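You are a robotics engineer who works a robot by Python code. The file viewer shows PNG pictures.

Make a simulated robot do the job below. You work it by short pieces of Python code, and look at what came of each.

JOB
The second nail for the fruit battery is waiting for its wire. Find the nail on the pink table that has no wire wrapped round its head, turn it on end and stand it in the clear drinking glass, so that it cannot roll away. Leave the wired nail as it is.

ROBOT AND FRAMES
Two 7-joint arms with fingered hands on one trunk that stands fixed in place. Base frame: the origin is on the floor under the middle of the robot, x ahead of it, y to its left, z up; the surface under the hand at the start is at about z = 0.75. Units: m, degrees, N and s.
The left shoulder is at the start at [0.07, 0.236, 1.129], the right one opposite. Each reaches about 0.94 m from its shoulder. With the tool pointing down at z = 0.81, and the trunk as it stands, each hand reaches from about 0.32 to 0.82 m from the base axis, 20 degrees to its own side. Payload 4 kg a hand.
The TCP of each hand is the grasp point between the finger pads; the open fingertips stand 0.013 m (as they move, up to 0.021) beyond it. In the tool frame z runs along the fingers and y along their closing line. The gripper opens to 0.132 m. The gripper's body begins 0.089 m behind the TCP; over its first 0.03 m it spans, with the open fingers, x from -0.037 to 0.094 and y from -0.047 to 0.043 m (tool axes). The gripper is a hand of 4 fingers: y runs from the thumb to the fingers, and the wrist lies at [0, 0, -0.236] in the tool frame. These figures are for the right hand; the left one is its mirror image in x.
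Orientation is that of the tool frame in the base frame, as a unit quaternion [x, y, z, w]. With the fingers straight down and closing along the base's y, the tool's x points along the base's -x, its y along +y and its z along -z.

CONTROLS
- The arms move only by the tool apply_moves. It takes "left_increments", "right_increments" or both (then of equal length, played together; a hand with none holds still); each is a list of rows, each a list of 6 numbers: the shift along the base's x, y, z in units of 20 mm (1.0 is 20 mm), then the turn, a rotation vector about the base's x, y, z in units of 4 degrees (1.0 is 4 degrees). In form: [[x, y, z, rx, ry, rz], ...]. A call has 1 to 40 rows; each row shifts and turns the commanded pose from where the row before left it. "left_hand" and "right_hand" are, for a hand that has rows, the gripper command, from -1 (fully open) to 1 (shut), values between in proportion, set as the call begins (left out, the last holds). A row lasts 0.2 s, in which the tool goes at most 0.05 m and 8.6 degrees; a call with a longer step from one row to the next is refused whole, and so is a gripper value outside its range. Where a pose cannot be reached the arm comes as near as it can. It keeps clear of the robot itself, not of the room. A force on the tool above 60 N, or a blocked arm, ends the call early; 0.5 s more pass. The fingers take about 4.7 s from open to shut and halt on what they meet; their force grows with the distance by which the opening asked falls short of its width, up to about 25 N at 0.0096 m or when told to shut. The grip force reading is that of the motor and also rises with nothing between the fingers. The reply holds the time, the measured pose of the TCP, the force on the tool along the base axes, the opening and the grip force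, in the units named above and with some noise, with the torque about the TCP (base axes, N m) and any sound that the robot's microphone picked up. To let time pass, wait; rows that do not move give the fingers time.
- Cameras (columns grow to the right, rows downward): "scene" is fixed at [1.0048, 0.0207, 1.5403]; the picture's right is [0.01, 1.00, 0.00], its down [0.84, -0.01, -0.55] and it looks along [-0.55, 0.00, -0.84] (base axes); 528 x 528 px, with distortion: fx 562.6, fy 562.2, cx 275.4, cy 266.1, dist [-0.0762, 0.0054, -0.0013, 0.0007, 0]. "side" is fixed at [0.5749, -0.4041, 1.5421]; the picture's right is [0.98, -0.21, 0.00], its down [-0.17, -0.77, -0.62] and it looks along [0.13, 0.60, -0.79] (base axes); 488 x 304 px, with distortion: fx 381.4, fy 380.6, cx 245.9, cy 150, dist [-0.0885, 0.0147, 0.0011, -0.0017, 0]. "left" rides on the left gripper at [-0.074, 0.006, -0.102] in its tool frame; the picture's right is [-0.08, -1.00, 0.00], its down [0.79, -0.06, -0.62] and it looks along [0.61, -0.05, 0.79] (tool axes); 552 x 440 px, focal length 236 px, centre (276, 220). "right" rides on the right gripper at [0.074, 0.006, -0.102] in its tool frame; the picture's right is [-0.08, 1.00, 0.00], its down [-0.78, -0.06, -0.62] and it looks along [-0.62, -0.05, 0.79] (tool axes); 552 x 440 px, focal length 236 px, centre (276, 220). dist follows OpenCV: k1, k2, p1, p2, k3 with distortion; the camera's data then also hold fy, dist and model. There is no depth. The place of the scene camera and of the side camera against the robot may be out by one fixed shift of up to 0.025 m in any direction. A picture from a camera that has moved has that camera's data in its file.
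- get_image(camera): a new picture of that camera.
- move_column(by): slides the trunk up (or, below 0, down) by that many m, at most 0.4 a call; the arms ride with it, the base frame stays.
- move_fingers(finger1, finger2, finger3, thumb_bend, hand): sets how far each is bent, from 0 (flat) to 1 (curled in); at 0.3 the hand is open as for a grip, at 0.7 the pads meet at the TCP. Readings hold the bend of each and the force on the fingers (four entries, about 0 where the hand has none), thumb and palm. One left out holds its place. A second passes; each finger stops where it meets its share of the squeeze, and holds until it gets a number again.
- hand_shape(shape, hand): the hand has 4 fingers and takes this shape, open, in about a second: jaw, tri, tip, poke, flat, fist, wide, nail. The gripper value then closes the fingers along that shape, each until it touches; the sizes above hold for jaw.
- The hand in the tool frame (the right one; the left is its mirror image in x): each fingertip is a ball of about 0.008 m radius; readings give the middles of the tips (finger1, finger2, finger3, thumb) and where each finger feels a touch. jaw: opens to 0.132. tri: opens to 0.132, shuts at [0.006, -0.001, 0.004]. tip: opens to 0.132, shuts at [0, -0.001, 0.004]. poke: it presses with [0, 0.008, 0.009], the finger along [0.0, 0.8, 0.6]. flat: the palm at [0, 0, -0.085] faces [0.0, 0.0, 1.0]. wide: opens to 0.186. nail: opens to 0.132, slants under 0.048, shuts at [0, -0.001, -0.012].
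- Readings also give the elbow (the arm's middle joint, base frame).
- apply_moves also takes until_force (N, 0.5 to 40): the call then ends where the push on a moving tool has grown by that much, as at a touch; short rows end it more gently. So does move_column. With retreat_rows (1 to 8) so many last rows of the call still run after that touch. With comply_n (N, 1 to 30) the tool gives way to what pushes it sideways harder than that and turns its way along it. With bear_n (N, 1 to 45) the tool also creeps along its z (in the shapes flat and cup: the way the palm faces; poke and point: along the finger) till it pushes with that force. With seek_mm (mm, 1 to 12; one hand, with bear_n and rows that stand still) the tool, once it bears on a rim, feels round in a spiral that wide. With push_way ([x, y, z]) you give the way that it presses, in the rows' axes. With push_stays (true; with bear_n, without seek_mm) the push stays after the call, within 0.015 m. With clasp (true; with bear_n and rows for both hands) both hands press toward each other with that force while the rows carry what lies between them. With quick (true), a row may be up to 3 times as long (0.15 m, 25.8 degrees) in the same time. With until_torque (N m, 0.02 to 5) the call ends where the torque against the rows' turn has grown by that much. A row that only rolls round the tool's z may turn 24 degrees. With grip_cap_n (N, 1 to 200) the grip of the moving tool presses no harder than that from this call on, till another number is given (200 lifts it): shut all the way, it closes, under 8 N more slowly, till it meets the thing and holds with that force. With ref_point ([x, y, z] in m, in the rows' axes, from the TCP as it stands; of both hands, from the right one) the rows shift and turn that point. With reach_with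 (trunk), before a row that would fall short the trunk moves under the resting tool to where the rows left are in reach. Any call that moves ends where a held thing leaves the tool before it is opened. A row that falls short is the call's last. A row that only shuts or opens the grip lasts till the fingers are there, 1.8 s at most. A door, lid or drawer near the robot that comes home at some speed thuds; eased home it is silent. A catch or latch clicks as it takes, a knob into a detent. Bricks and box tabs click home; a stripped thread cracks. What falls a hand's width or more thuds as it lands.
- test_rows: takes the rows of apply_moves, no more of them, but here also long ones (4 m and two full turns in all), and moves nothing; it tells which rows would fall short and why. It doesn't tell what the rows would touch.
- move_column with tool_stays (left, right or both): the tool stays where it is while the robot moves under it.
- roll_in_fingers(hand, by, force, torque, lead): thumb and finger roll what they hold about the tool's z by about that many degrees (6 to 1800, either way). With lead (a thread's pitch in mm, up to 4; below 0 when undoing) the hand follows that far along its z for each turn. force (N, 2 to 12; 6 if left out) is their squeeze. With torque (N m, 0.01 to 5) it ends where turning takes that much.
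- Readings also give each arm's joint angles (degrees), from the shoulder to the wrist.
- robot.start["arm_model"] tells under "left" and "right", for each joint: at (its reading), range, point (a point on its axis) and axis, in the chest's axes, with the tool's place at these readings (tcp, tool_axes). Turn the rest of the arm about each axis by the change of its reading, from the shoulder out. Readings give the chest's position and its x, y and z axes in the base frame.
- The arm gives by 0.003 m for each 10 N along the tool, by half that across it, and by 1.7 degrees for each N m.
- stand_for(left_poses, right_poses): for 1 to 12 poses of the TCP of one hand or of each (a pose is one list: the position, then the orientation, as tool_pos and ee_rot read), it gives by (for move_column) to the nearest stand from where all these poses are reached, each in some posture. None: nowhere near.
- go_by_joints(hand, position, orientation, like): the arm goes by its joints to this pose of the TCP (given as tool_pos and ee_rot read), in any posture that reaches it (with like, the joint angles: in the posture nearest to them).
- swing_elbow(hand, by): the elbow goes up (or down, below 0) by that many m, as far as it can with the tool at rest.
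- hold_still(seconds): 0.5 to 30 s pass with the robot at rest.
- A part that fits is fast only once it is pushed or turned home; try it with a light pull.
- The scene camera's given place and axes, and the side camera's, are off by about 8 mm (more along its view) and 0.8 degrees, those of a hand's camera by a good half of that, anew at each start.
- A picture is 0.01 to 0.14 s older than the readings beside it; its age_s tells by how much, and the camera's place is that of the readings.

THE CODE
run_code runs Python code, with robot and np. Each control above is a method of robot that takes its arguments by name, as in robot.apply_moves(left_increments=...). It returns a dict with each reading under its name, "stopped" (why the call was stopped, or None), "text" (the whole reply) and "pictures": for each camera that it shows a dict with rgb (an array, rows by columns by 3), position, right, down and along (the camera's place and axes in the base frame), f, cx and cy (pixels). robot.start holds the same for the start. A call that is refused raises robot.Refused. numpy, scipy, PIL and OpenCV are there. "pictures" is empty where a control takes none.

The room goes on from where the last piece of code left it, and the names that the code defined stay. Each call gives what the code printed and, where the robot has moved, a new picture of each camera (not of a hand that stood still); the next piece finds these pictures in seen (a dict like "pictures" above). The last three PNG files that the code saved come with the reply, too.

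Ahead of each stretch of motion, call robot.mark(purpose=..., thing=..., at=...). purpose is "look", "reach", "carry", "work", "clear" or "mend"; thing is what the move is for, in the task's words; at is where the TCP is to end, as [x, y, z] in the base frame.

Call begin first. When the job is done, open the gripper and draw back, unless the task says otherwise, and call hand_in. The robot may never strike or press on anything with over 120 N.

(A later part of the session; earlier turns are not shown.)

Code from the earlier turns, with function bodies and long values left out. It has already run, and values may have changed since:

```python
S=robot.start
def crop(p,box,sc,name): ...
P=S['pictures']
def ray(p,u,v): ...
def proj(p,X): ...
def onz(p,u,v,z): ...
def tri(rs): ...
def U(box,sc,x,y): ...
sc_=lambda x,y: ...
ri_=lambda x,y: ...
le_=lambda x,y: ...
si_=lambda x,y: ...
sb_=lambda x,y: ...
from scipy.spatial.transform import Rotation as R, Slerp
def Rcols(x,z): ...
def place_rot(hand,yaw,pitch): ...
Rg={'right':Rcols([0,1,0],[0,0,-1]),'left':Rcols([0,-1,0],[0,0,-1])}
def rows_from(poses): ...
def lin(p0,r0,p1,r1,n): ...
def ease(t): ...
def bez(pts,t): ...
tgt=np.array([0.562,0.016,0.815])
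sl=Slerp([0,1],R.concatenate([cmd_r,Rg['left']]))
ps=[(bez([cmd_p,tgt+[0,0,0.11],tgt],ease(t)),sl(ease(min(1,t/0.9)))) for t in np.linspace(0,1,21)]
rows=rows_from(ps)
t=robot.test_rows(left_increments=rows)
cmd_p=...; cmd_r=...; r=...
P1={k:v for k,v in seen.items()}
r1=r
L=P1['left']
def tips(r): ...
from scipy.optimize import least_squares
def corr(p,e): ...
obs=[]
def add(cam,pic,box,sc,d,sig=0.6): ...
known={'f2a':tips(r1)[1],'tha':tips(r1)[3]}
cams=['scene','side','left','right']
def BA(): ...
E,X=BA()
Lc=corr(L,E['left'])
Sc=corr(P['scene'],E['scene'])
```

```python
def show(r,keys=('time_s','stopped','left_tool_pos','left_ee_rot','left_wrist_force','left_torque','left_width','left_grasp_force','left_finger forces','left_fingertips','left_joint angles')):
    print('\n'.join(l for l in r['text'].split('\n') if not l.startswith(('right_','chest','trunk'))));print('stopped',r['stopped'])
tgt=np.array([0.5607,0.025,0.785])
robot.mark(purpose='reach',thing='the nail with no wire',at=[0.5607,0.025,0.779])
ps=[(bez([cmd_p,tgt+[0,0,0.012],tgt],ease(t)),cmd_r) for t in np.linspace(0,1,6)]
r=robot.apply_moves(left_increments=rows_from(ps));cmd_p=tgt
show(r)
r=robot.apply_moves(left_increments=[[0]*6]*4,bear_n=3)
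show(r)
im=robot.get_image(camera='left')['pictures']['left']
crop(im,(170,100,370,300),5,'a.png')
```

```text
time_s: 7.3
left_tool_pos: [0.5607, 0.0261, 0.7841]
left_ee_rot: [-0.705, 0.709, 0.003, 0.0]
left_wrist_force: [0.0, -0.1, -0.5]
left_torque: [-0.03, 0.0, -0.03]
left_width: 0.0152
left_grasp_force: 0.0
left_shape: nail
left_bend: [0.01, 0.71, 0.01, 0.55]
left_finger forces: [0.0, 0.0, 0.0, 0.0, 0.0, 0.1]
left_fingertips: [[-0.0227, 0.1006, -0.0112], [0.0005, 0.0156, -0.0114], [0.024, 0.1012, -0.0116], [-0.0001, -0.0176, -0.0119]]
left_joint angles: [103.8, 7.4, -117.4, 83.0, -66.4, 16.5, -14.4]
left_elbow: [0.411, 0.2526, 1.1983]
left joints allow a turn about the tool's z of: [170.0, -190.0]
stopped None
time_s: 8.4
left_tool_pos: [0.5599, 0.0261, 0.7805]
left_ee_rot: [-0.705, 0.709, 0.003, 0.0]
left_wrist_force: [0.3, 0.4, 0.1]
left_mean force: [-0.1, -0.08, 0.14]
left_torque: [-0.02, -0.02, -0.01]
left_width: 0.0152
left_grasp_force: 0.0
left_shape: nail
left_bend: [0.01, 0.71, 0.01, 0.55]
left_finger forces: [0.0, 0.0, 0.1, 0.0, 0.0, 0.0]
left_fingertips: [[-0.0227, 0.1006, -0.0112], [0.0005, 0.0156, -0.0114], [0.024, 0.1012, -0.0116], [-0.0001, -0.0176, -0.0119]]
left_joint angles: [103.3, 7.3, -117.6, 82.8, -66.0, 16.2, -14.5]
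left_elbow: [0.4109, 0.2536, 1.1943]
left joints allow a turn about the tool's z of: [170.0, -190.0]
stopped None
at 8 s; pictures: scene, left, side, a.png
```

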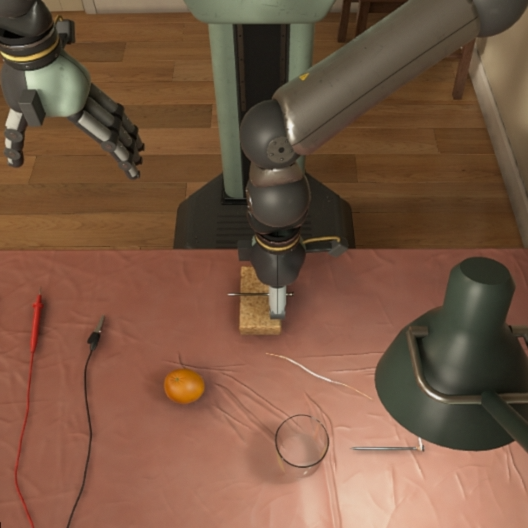

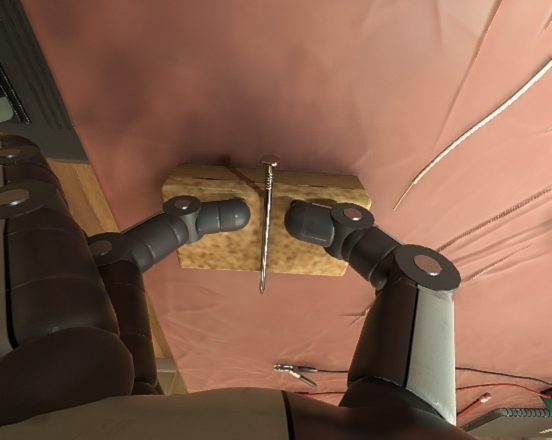

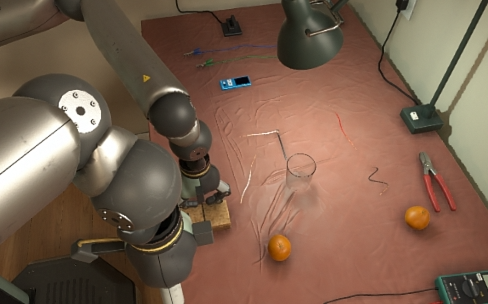

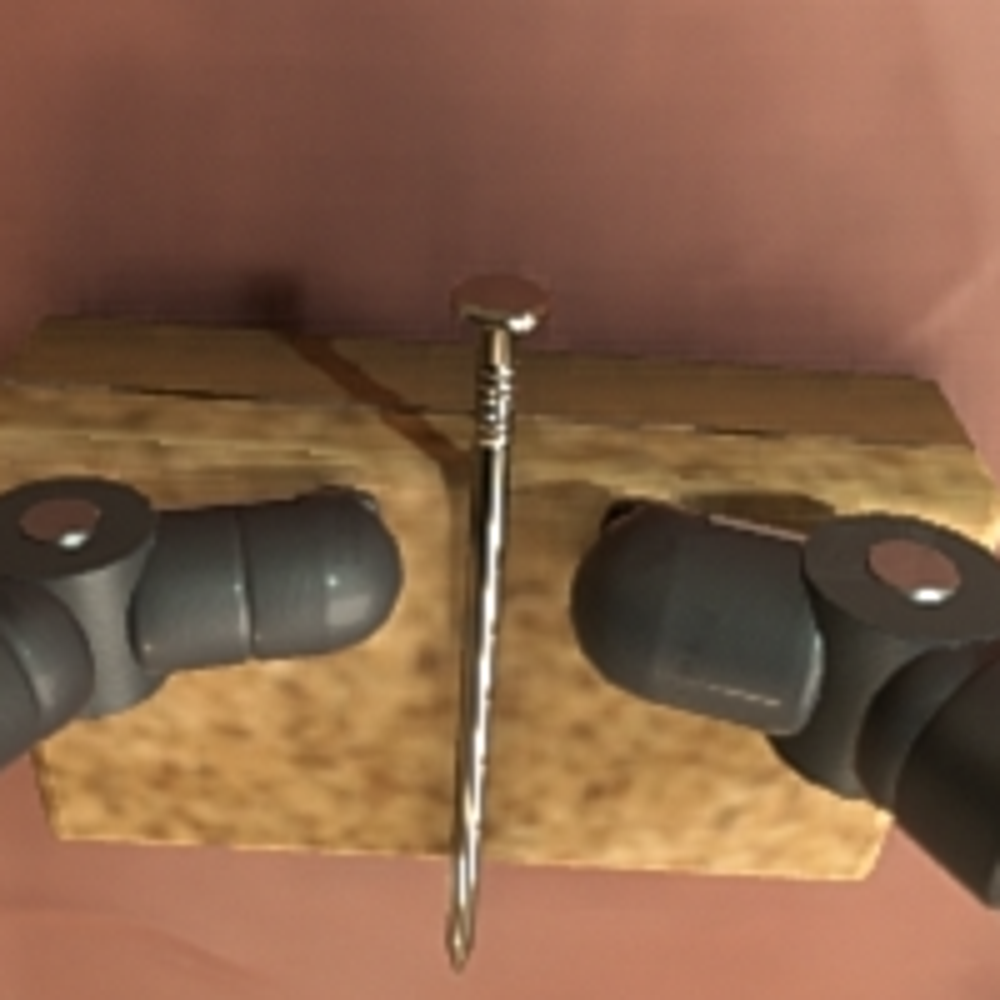

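```python
L2=im;r2=r
r=robot.apply_moves(left_increments=[[0]*6]*8,bear_n=3)
show(r)
if r['left_wrist_force'][2]>1.5 or sum(r['left_finger forces'])>1.5:
    r=robot.apply_moves(left_increments=[[0]*6]*6,left_hand=1,grip_cap_n=5,bear_n=3)
    show(r)
im=robot.get_image(camera='left')['pictures']['left']
crop(im,(170,100,370,300),5,'a.png')
```

```text
time_s: 10.2
left_tool_pos: [0.5591, 0.0245, 0.7764]
left_ee_rot: [-0.705, 0.709, 0.002, 0.0]
left_wrist_force: [-0.1, 0.2, 3.3]
left_mean force: [0.12, 0.05, 1.53]
left_torque: [0.02, -0.03, 0.0]
left_width: 0.0162
left_grasp_force: 0.1
left_shape: nail
left_bend: [0.01, 0.71, 0.01, 0.55]
left_finger forces: [0.1, 0.5, 0.0, 0.0, 1.9, 0.1]
left_fingertips: [[-0.0227, 0.1006, -0.0112], [0.0005, 0.0156, -0.0114], [0.024, 0.1012, -0.0116], [0.0004, -0.0172, -0.0123]]
left_touch: [-, [0.0, 0.016, -0.0021], -, [0.0001, -0.0172, -0.0023]]
left_joint angles: [103.0, 7.2, -117.7, 82.6, -65.9, 15.9, -14.5]
left_elbow: [0.4147, 0.2497, 1.1902]
left joints allow a turn about the tool's z of: [170.0, -190.0]
stopped None
time_s: 12.8
left_tool_pos: [0.5589, 0.025, 0.7759]
left_ee_rot: [-0.705, 0.709, 0.003, 0.0]
left_wrist_force: [0.0, 0.0, 2.3]
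left_mean force: [-0.16, -0.01, 2.69]
left_torque: [0.01, 0.01, 0.02]
left_width: 0.0
left_grasp_force: 4.8
left_shape: nail
left_bend: [0.14, 0.76, 0.14, 0.89]
left_finger forces: [0.0, 6.0, 0.1, 0.0, 6.2, 0.1]
left_fingertips: [[-0.023, 0.0893, -0.0015], [0.0003, 0.0059, -0.0112], [0.023, 0.0891, -0.0012], [0.0005, -0.01, -0.0126]]
left_touch: [-, [-0.0019, 0.0005, -0.0047], -, [0.0002, -0.0043, -0.0046]]
left_joint angles: [102.9, 7.2, -117.6, 82.6, -65.9, 15.8, -14.5]
left_elbow: [0.4137, 0.2544, 1.1907]
left joints allow a turn about the tool's z of: [170.0, -190.0]
stopped None
at 13 s; pictures: scene, left, side, a.png
```

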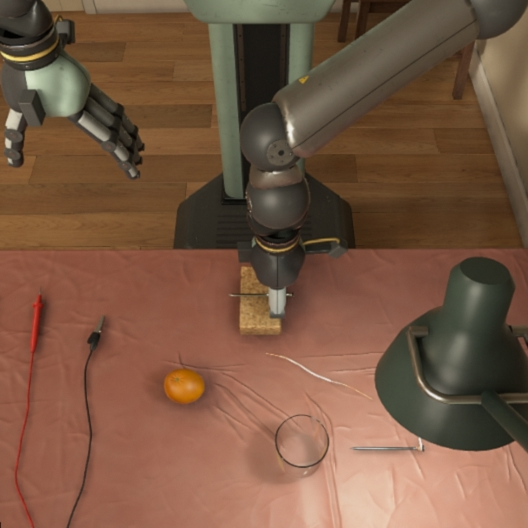

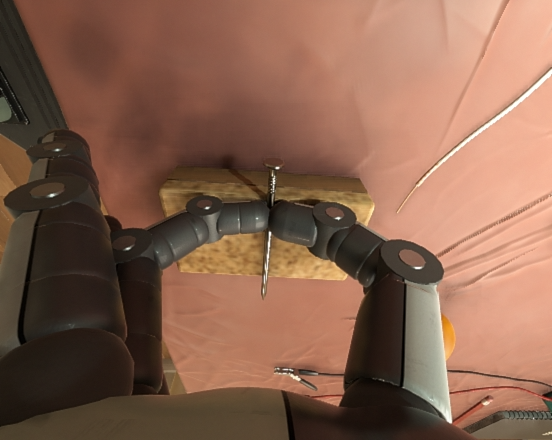

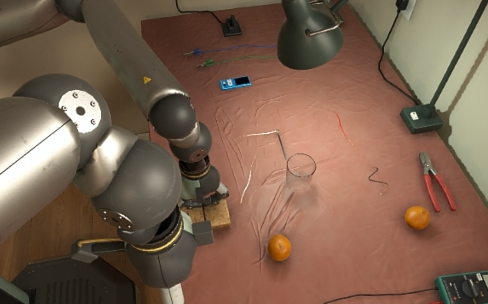

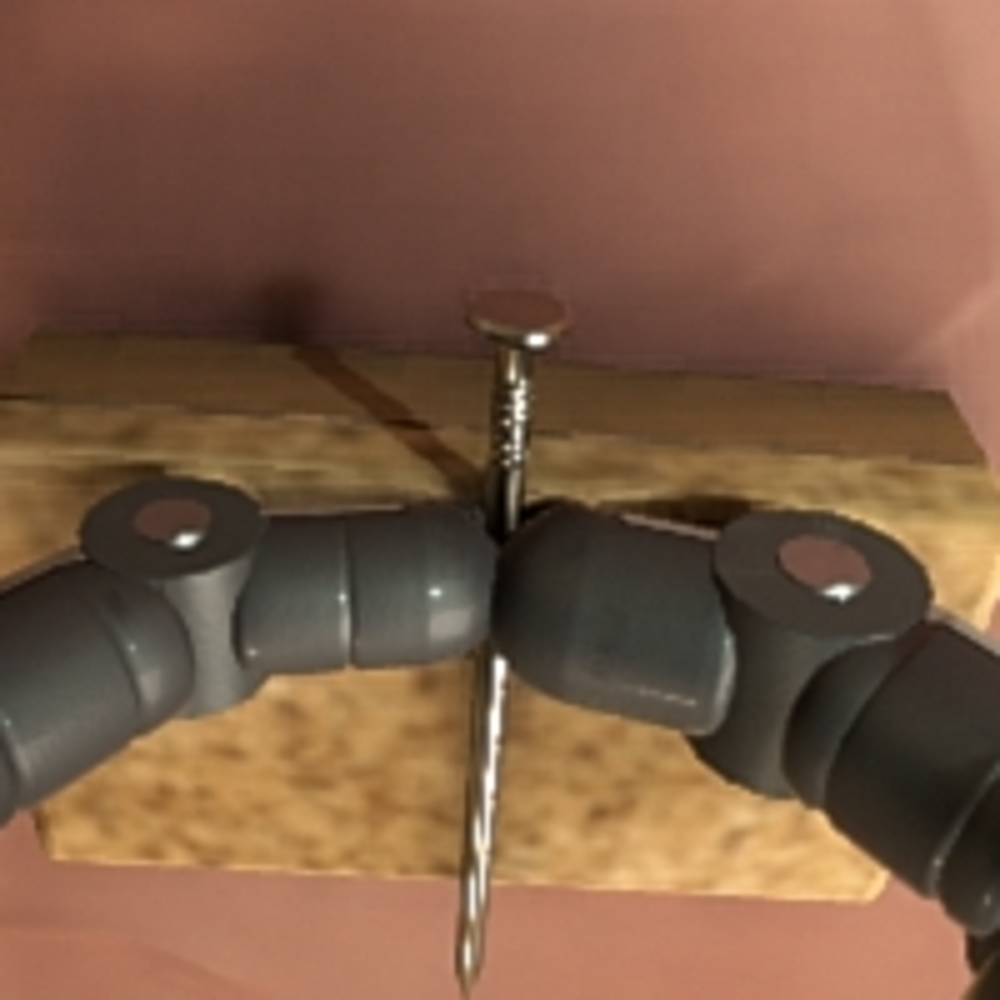

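```python
L3=im;r3=r
robot.mark(purpose='carry',thing='the nail with no wire',at=[0.559,0.025,0.808])
r=robot.apply_moves(left_increments=[[0,0,0.4,0,0,0]]*4)
show(r)
im=robot.get_image(camera='left')['pictures']['left']
crop(im,(170,110,370,310),5,'a.png')
sc=robot.get_image(camera='scene')['pictures']['scene']
crop(sc,(210,240,310,340),9,'b.png')
```

```text
time_s: 14.0
left_tool_pos: [0.5583, 0.0246, 0.8077]
left_ee_rot: [-0.705, 0.709, 0.002, 0.0]
left_wrist_force: [0.2, -0.4, -0.1]
left_torque: [0.01, 0.01, -0.03]
left_width: 0.0
left_grasp_force: 5.0
left_shape: nail
left_bend: [0.14, 0.75, 0.14, 0.89]
left_finger forces: [0.0, 3.7, 0.1, 0.1, 4.1, 0.0]
left_fingertips: [[-0.0227, 0.0892, -0.0023], [0.0003, 0.0059, -0.0112], [0.0236, 0.0883, -0.0015], [0.0005, -0.01, -0.0126]]
left_touch: [-, [0.0004, 0.0002, -0.0069], -, [0.0001, -0.0036, -0.0061]]
left_joint angles: [105.8, 7.9, -115.8, 84.0, -68.3, 17.9, -14.3]
left_elbow: [0.4085, 0.2545, 1.2103]
left joints allow a turn about the tool's z of: [170.0, -190.0]
stopped None
at 14 s; pictures: scene, left, side, a.png, b.png
```

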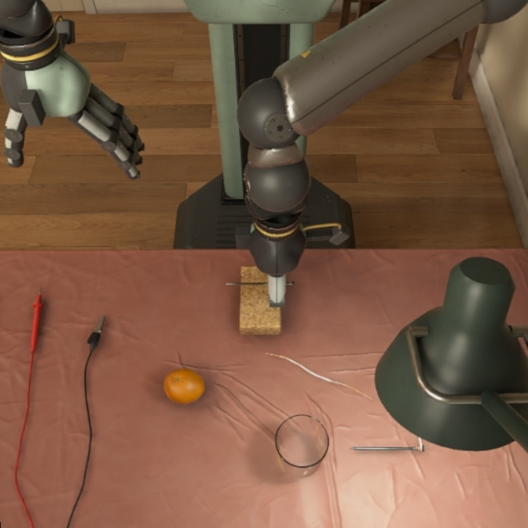

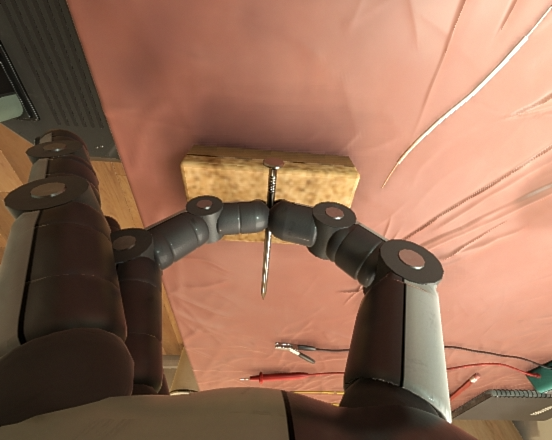

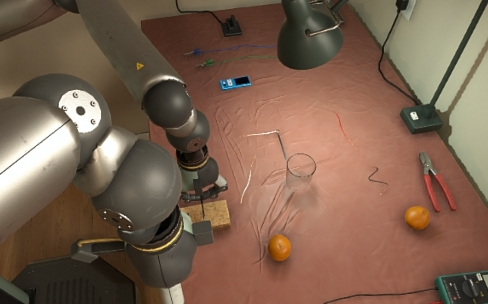

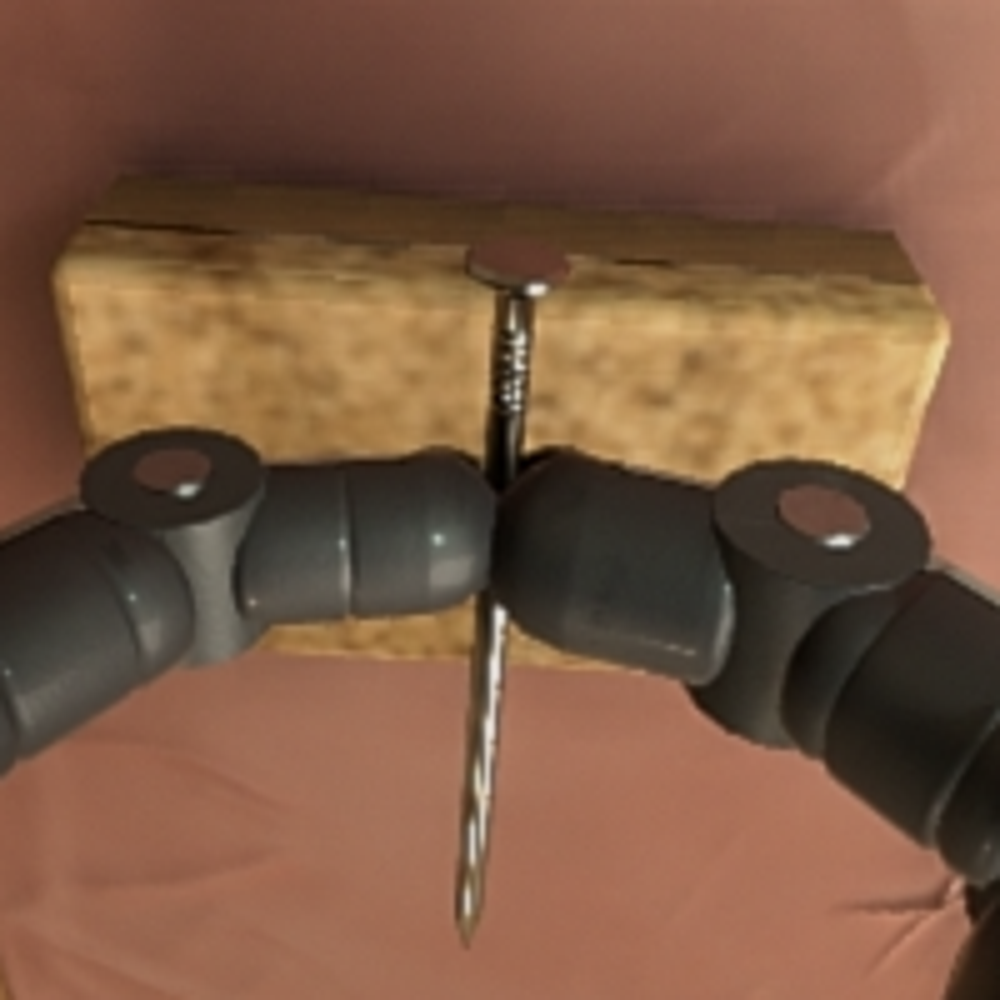

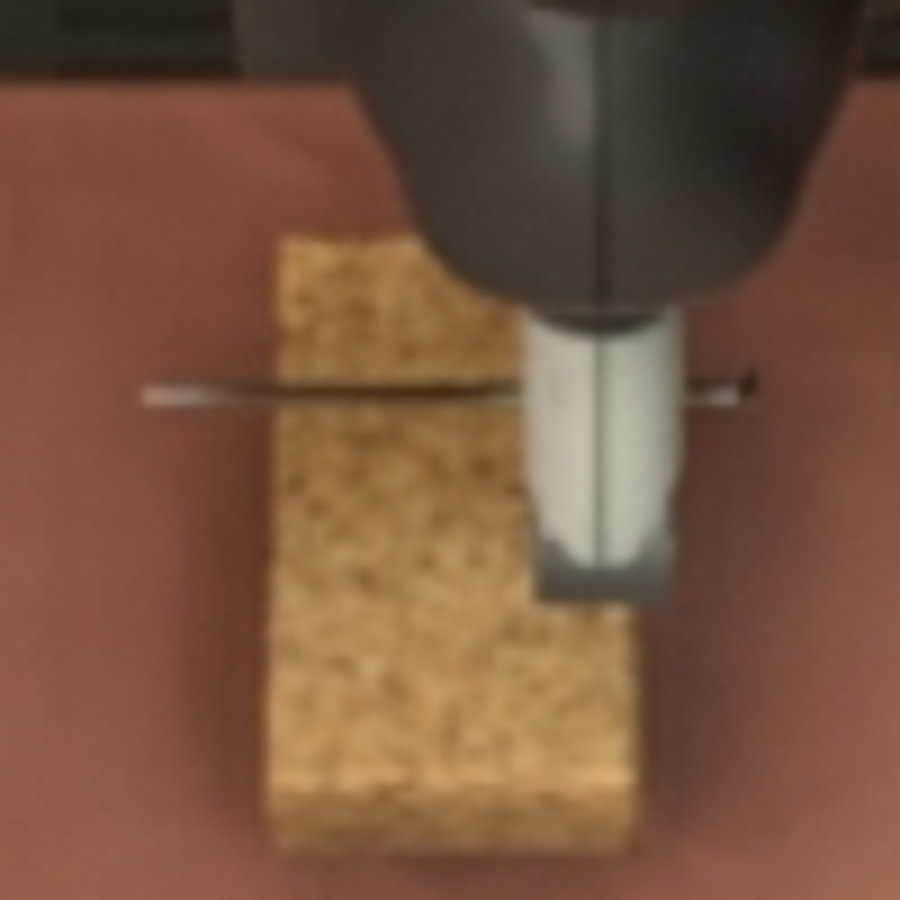

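```python
L4=im;r4=r
Sd=corr(P['side'],E['side'])
# lamp rim circle from the two fixed views
pa=[U((350,230),4,*q) for q in [(100,590),(115,665),(165,745),(280,830),(400,872),(500,883),(600,866),(700,826)]]
pb=[U((244,0),4,*q) for q in [(133,215),(150,252),(190,272),(240,278),(300,265),(350,238),(385,197),(397,160)]]
def fitcirc(sets,c0,rad0,free_n=True):
    def res(v):
        c=v[:3];n=np.array([v[4],v[5],1.]) if free_n else np.array([0,0,1.]);n=n/np.linalg.norm(n);out=[]
        for cam,pts in sets:
            for q in pts:
                o,d=ray(cam,*q);x=o+d*((c-o)@n)/(d@n);out.append(np.linalg.norm(x-c)-v[3])
        return out
    s=least_squares(res,[*c0,rad0]+([-0.3,0] if free_n else []));return s.x,np.abs(s.fun).max()
lamp,e=fitcirc([(Sc,pa),(Sd,pb)],[0.815,0.175,1.06],0.075);print('lamp',lamp,e)
n=np.array([lamp[4],lamp[5],1]);n/=np.linalg.norm(n);a=np.cross(n,[0,1,0]);a/=np.linalg.norm(a);b=np.cross(n,a)
lampP=np.array([lamp[:3]+lamp[3]*(np.cos(t)*a+np.sin(t)*b) for t in np.linspace(0,6.28,60)]);print(lampP.min(0),lampP.max(0))
tipT=np.array([0.076,-0.001,-0.005])
cmd_p=np.array(r['left_tool_pos']);cmd_r=R.from_quat(r['left_ee_rot'])
Rp=place_rot('left',0,9)
t0=cmd_p+cmd_r.apply(tipT);t1=np.array([0.795,0.055,0.845])
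sl=Slerp([0,1],R.concatenate([cmd_r,Rp]))
ps=[]
for t in np.linspace(0,1,27):
    s=ease(t);Rr=sl(s);tp=bez([t0,t0+[0.02,0.0,0.05],t1+[-0.07,-0.02,0.02],t1],s)
    ps.append((tp-Rr.apply(tipT),Rr))
body=np.array([[-0.11,0.025,-0.10],[-0.11,0.025,-0.14],[-0.04,0.11,0],[0.04,0.11,0],[0.04,-0.06,-0.03],[0,0,-0.236]])
for p,Rr in ps[::2]:
    B=p+Rr.apply(body)
    print(p,'tip',p+Rr.apply(tipT),'minz %.3f'%B[:,2].min(),'lamp %.3f'%np.linalg.norm(B[:,None]-lampP[None],axis=2).min(),'wrist',B[-1])
rows=rows_from(ps);print(np.linalg.norm(np.array(rows)[:,3:],axis=1).max()*4)
print(robot.test_rows(left_increments=rows+[[0,0,-4.6,0,0,0]])['text'])
```

```text
lamp [ 0.823   0.1774  1.0715  0.0702 -0.5526 -0.1487] 0.0037846446499677083
[0.7615 0.1078 1.0367] [0.8846 0.247  1.1063]
[0.5583 0.0246 0.8077] tip [ 0.5589 -0.0514  0.8125] minz 0.808 lamp 0.244 wrist [0.559  0.0239 1.0437]
[0.5611 0.0247 0.8116] tip [ 0.56   -0.0513  0.815 ] minz 0.809 lamp 0.243 wrist [0.5574 0.0198 1.0475]
[0.5699 0.0255 0.8221] tip [ 0.5642 -0.0504  0.8215] minz 0.812 lamp 0.232 wrist [0.5535 0.0092 1.057 ]
[0.5858 0.0278 0.8374] tip [ 0.5734 -0.0471  0.8302] minz 0.817 lamp 0.216 wrist [ 0.5488 -0.0042  1.0683]
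[0.6091 0.0318 0.8554] tip [ 0.5894 -0.04    0.8394] minz 0.822 lamp 0.192 wrist [ 0.545  -0.0166  1.0773]
[0.6391 0.0376 0.8739] tip [ 0.6126 -0.0287  0.8474] minz 0.829 lamp 0.161 wrist [ 0.5431 -0.0244  1.0804]
[0.6735 0.0443 0.8909] tip [ 0.642  -0.0139  0.8531] minz 0.837 lamp 0.132 wrist [ 0.5438 -0.0254  1.0753]
[0.7088 0.0506 0.9047] tip [0.6749 0.0027 0.8562] minz 0.845 lamp 0.108 wrist [ 0.5471 -0.019   1.0619]
[0.7415 0.0556 0.9144] tip [0.7081 0.019  0.8565] minz 0.854 lamp 0.090 wrist [ 0.5528 -0.0062  1.0419]
[0.7688 0.0584 0.9199] tip [0.7383 0.0331 0.8548] minz 0.862 lamp 0.079 wrist [0.5598 0.0104 1.0184]
[0.7891 0.059  0.9217] tip [0.7629 0.0436 0.8518] minz 0.869 lamp 0.073 wrist [0.5669 0.0276 0.9948]
[0.8024 0.0581 0.9212] tip [0.7807 0.0504 0.8485] minz 0.875 lamp 0.070 wrist [0.5731 0.0423 0.9748]
[0.8096 0.0567 0.9199] tip [0.7914 0.0539 0.846 ] minz 0.879 lamp 0.070 wrist [0.5772 0.0524 0.9612]
[0.8118 0.056  0.9193] tip [0.795 0.055 0.845] minz 0.880 lamp 0.071 wrist [0.5787 0.056  0.9562]
6.6066043687389655
every row is in reach
left fingertips at the last pose, as now bent (base frame): [[0.815, 0.146, 0.85], [0.802, 0.062, 0.829], [0.807, 0.145, 0.804], [0.8, 0.046, 0.829]]
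at 14 s; pictures: scene, side
```

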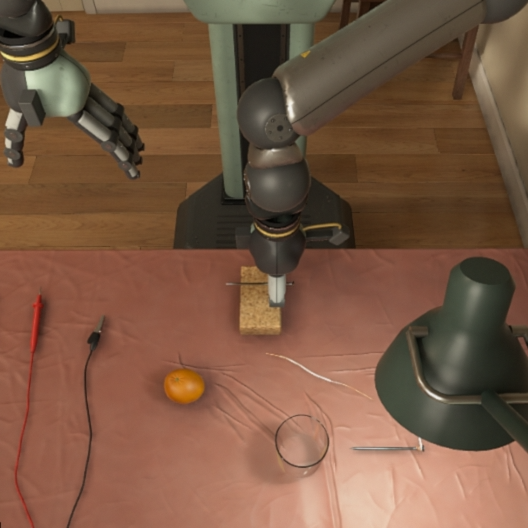

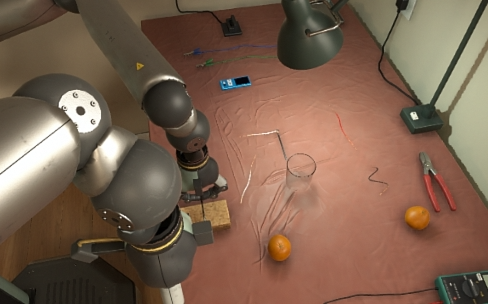

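```python
robot.mark(purpose='carry',thing='the nail with no wire, point down over the drinking glass',at=[float(a) for a in ps[-1][0]])
r=robot.apply_moves(left_increments=rows);cmd_p,cmd_r=ps[-1]
show(r);r5=r
P5={c:robot.get_image(camera=c)['pictures'][c] for c in('left','scene','side')}
crop(P5['left'],(170,140,370,400),4,'a.png')
crop(P5['scene'],(240,370,370,500),7,'b.png')
crop(P5['side'],(260,100,350,200),10,'c.png')
```

```text
time_s: 19.7
left_tool_pos: [0.8127, 0.0561, 0.9184]
left_ee_rot: [-0.001, 0.762, -0.004, 0.648]
left_wrist_force: [0.3, -0.8, -0.2]
left_torque: [0.02, -0.01, 0.0]
left_width: 0.0
left_grasp_force: 5.1
left_shape: nail
left_bend: [0.14, 0.75, 0.14, 0.89]
left_finger forces: [0.0, 3.9, 0.0, 0.0, 3.9, 0.0]
left_fingertips: [[-0.0227, 0.0892, -0.0023], [0.0003, 0.0059, -0.0112], [0.0236, 0.0883, -0.0015], [0.0005, -0.01, -0.0126]]
left_touch: [-, [-0.0004, -0.0001, -0.0049], -, [-0.0006, -0.0028, -0.0056]]
left_joint angles: [106.9, 5.9, -139.8, 84.3, -23.2, -58.2, -108.5]
left_elbow: [0.4105, 0.2514, 1.2089]
left joints allow a turn about the tool's z of: [70.0, -360.0]
stopped None
at 20 s; pictures: scene, left, side, a.png, b.png, c.png
```

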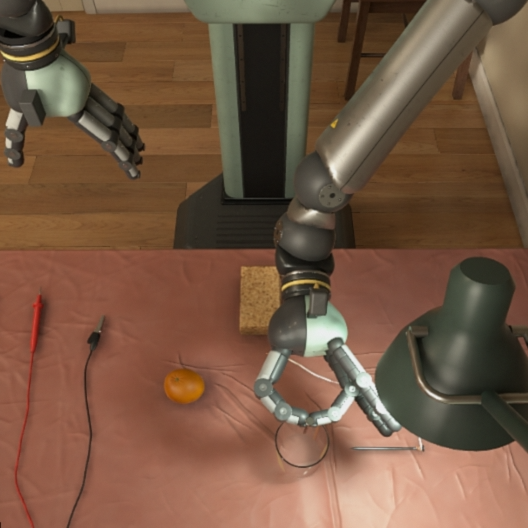

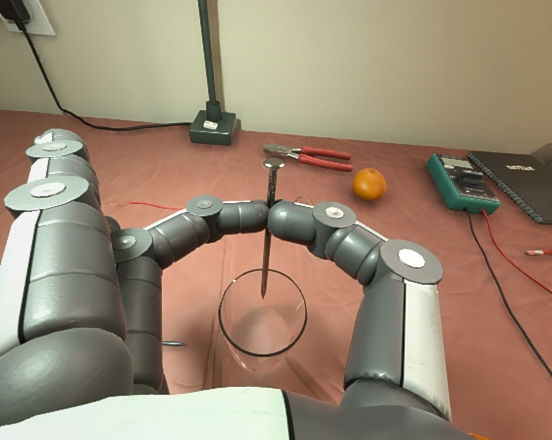

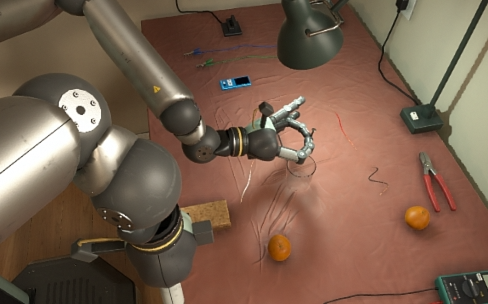

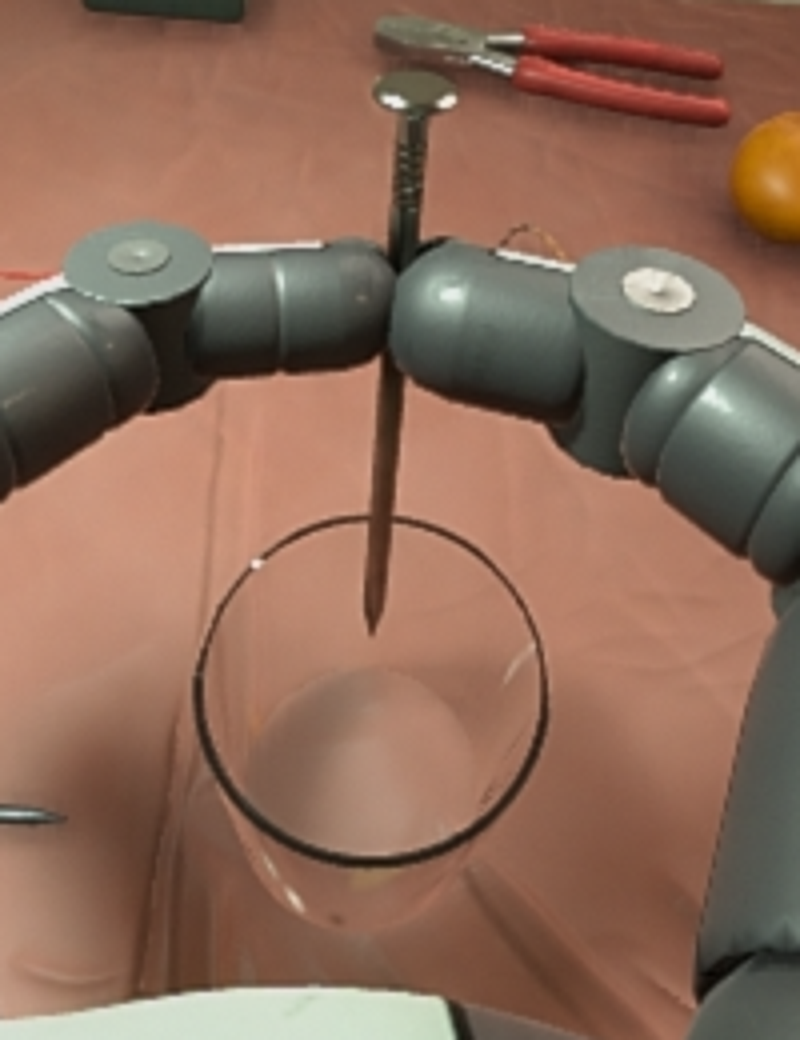

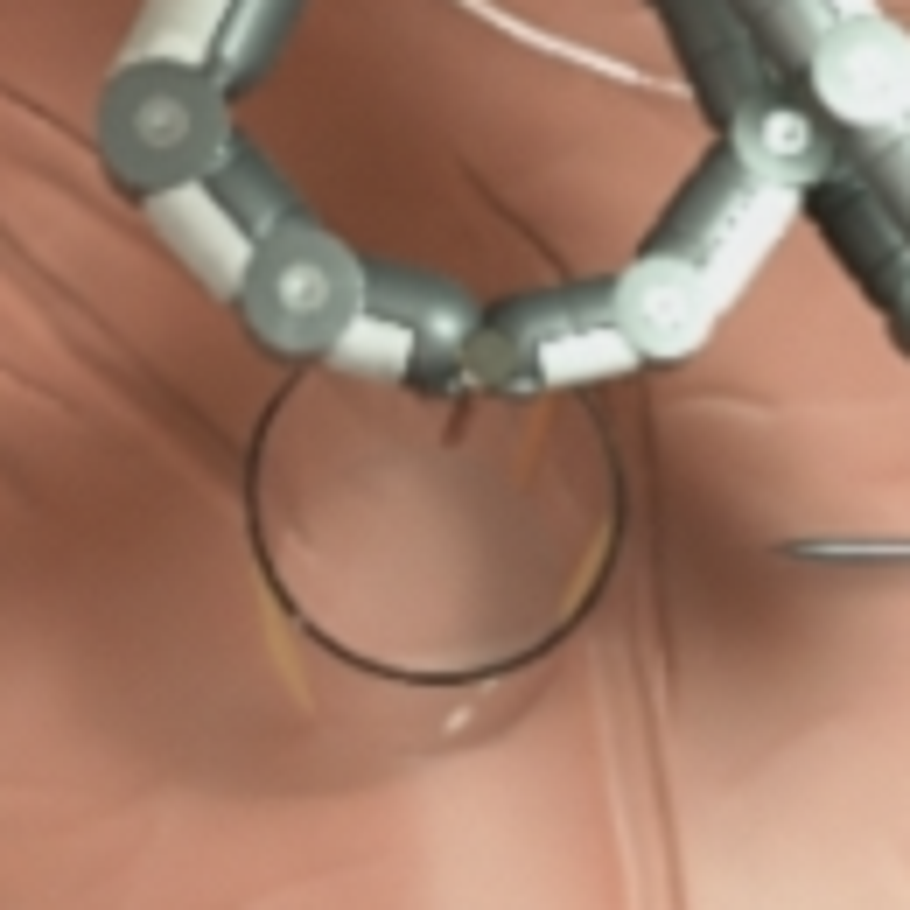

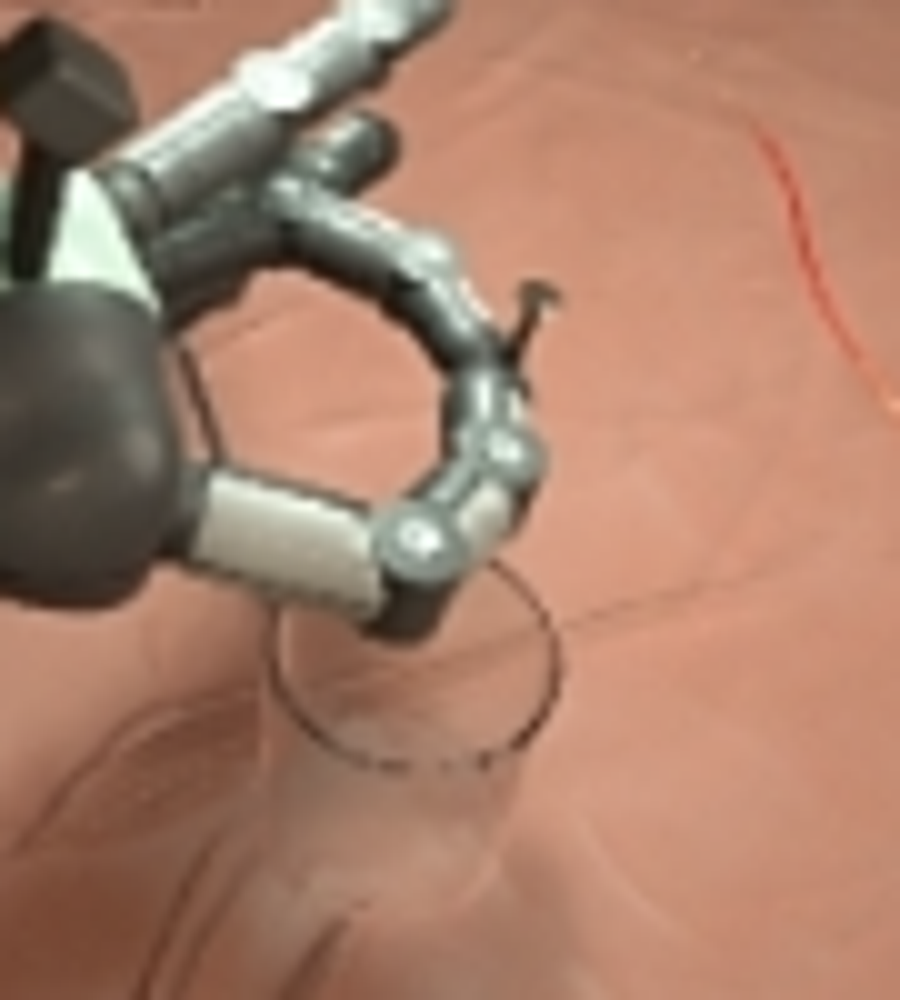

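```python
add('left',L2,(170,100),5,dict(head=(500,303),tip=(457,975),nM=(58,838),fM=(868,878)),1.0)
add('left',L2,(0,0),1,dict(w0=(393,210)),1.0)
add('left',P5['left'],(170,140),4,dict(h5=(415,92),t5=(371,638),j1=(140,256),j2=(659,290),wt=(68,818)),0.6)
add('left',P5['left'],(0,0),1,dict(j3=(411.5,257.5),j4=(124.5,242),or2=(370,184.5)),0.8)
add('scene',P5['scene'],(240,370),7,dict(h5=(489,355),t5=(449,447),j1=(660,306),j2=(301,290),j3=(162,123),j4=(786,133),wt=(775,549)),0.4)
add('side',P5['side'],(260,100),10,dict(h5=(540,294),j2=(508,447),j3=(418,541),j1=(428,256),j4=(293,196)),0.6)
add('side',P5['side'],(0,0),1,dict(or2=(417.5,218)),0.8)
E,X=BA()
Sc=corr(P['scene'],E['scene']);Sd=corr(P['side'],E['side']);Lc=corr(P5['left'],E['left'])
pl=[U((170,140),4,*q) for q in [(197,690),(215,610),(257,564),(320,524),(410,521),(480,560),(525,620),(546,705),(525,785),(460,841),(370,862),(290,843),(225,780)]]
pS=[U((260,390),5,*q) for q in [(78,255),(344,255),(211,123),(211,386),(110,345),(298,157)]]
pD=[U((270,135),13,*q) for q in [(226,385),(595,405),(395,241),(425,543),(545,515),(265,490),(545,303)]]
g,e=fitcirc([(Lc,pl),(Sc,pS),(Sd,pD)],X['rim'],0.033,False);print('rim',g,e)
p5=np.array(r5['left_tool_pos']);R5=R.from_quat(r5['left_ee_rot'])
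for k in('h5','t5','j1','j2','j3','j4'): print(k,R5.inv().apply(X[k]-p5))
pf=[U((170,140),4,*q) for q in [(250,755),(275,712),(320,679),(370,668),(425,683),(462,722),(475,770)]]
for z in(0.748,0.752,0.756,0.76,0.765):
    Q=np.array([onz(Lc,*q,z) for q in pf]);print(z,np.linalg.norm(Q[:,:2]-g[:2],axis=1), onz(Lc,*U((170,140),4,355,930),z))
def fk(q,r,h='left'):
    m=S['arm_model'][h];pts=[np.array(p) for p in m['point']]+[np.array(m['tcp'])];ax=[np.array(a) for a in m['axis']]
    for i in range(7):
        Rr=R.from_rotvec(ax[i]*np.radians(q[i]-m['at'][i]))
        for j in range(i+1,8):
            pts[j]=pts[i]+Rr.apply(pts[j]-pts[i])
            if j<7: ax[j]=Rr.apply(ax[j])
    return np.array(r['chest position'])+np.array(pts)@np.array(r['chest axes'])
print(fk(r5['left_joint angles'],r5))
```

```text
cost 51.7169203691981 71
scene [-0.0038 -0.0028  0.0203 -0.0058  0.0017  0.0015]
side [-0.0048  0.0018  0.0014 -0.0207 -0.0054 -0.0011]
left [ 0.0048  0.0053  0.0026  0.0042  0.0009 -0.0042]
right [ 0.0026  0.001  -0.0032  0.0021  0.0015  0.0069]
fM [ 0.6142 -0.0313  0.7781] [0.0006 0.001  0.0013]
fP [0.615  0.0298 0.7779] [0.0007 0.0008 0.0014]
h5 [0.8086 0.0552 0.9454] [0.0013 0.0004 0.001 ]
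head [0.5599 0.0491 0.7818] [0.0004 0.0008 0.0013]
j1 [0.7963 0.0834 0.9301] [0.0012 0.0005 0.0012]
j2 [0.794  0.0276 0.9328] [0.0012 0.0005 0.0011]
j3 [0.7686 0.0061 0.9384] [0.001  0.0007 0.0011]
j4 [0.7704 0.1042 0.9349] [0.001  0.0007 0.0012]
nM [ 0.5059 -0.0326  0.7778] [0.0007 0.0012 0.0013]
nP [0.5064 0.029  0.778 ] [0.0006 0.0009 0.0013]
or2 [ 1.0258 -0.1109  0.7757] [0.0033 0.0019 0.0027]
rim [0.7962 0.0528 0.8247] [0.0015 0.0009 0.0028]
t5 [0.7931 0.0544 0.8448] [0.0012 0.0005 0.0022]
tip [ 0.56   -0.0521  0.782 ] [0.0006 0.0011 0.0013]
w0 [0.64   0.0146 0.7625] [0.001  0.001  0.0017]
we [0.7149 0.1597 0.745 ] [0.0016 0.0017 0.0038]
wh [0.7882 0.2221 0.75  ] [0.0019 0.0024 0.0047]
wt [0.7872 0.122  0.7517] [0.0012 0.0012 0.004 ]
rim [0.7957 0.0529 0.8251 0.0329] 0.0014851145404897181
h5 [-0.026  -0.0011 -0.0084]
t5 [ 0.0758 -0.0012 -0.0075]
j1 [-0.0091  0.0272 -0.0182]
j2 [-0.011  -0.0287 -0.0206]
j3 [-0.0123 -0.0503 -0.0465]
j4 [-0.0098  0.0478 -0.0447]
0.748 [0.0296 0.0305 0.0314 0.0325 0.0333 0.0324 0.0301] [0.767  0.0523 0.748 ]
0.752 [0.0289 0.0293 0.0299 0.0309 0.0317 0.0311 0.0293] [0.7663 0.0524 0.752 ]
0.756 [0.0283 0.0282 0.0284 0.0292 0.0301 0.0299 0.0286] [0.7656 0.0525 0.756 ]
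0.76 [0.0277 0.0271 0.0269 0.0275 0.0286 0.0287 0.0279] [0.7649 0.0526 0.76  ]
0.765 [0.027  0.0259 0.025  0.0254 0.0267 0.0273 0.027 ] [0.764  0.0527 0.765 ]
[[0.0705 0.1612 1.1294]
 [0.0705 0.2345 1.1295]
 [0.1696 0.2451 1.1596]
 [0.4101 0.2499 1.2074]
 [0.5449 0.0792 1.0281]
 [0.5756 0.0574 0.9593]
 [0.6299 0.0571 0.9507]
 [0.8089 0.056  0.922 ]]
at 20 s; pictures: none, as the robot has not moved
```

```python
tgt=cmd_p+np.array([0.005,-0.0015,0.842-0.9190])
robot.mark(purpose='carry',thing='the nail with no wire, into the drinking glass',at=[float(tgt[0]),float(tgt[1]),0.837])
ps=[(bez([cmd_p,tgt+[0,0,0.035],tgt],ease(t)),cmd_r) for t in np.linspace(0,1,11)]
r=robot.apply_moves(left_increments=rows_from(ps));cmd_p=tgt
show(r);r6=r
P6={c:robot.get_image(camera=c)['pictures'][c] for c in('left','scene','side')}
crop(P6['left'],(170,140,370,360),5,'a.png')
crop(P6['scene'],(240,370,370,500),7,'b.png')
crop(P6['side'],(260,110,350,210),10,'c.png')
```

```text
time_s: 22.0
left_tool_pos: [0.8187, 0.0544, 0.8424]
left_ee_rot: [-0.002, 0.76, -0.002, 0.65]
left_wrist_force: [-0.4, -0.5, 0.4]
left_torque: [-0.02, 0.0, 0.0]
left_width: 0.0
left_grasp_force: 4.9
left_shape: nail
left_bend: [0.14, 0.75, 0.14, 0.89]
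left_finger forces: [0.0, 3.8, 0.1, 0.1, 4.0, 0.0]
left_fingertips: [[-0.0227, 0.0892, -0.0023], [0.0003, 0.0059, -0.0112], [0.0236, 0.0883, -0.0015], [0.0005, -0.01, -0.0126]]
left_touch: [-, [0.0005, 0.0, -0.0052], -, [0.0005, -0.0029, -0.0059]]
left_joint angles: [94.4, 7.0, -138.7, 75.9, -6.7, -61.1, -125.3]
left_elbow: [0.419, 0.259, 1.1319]
left joints allow a turn about the tool's z of: [60.0, -340.0]
stopped None
at 22 s; pictures: scene, left, side, a.png, b.png, c.png
```

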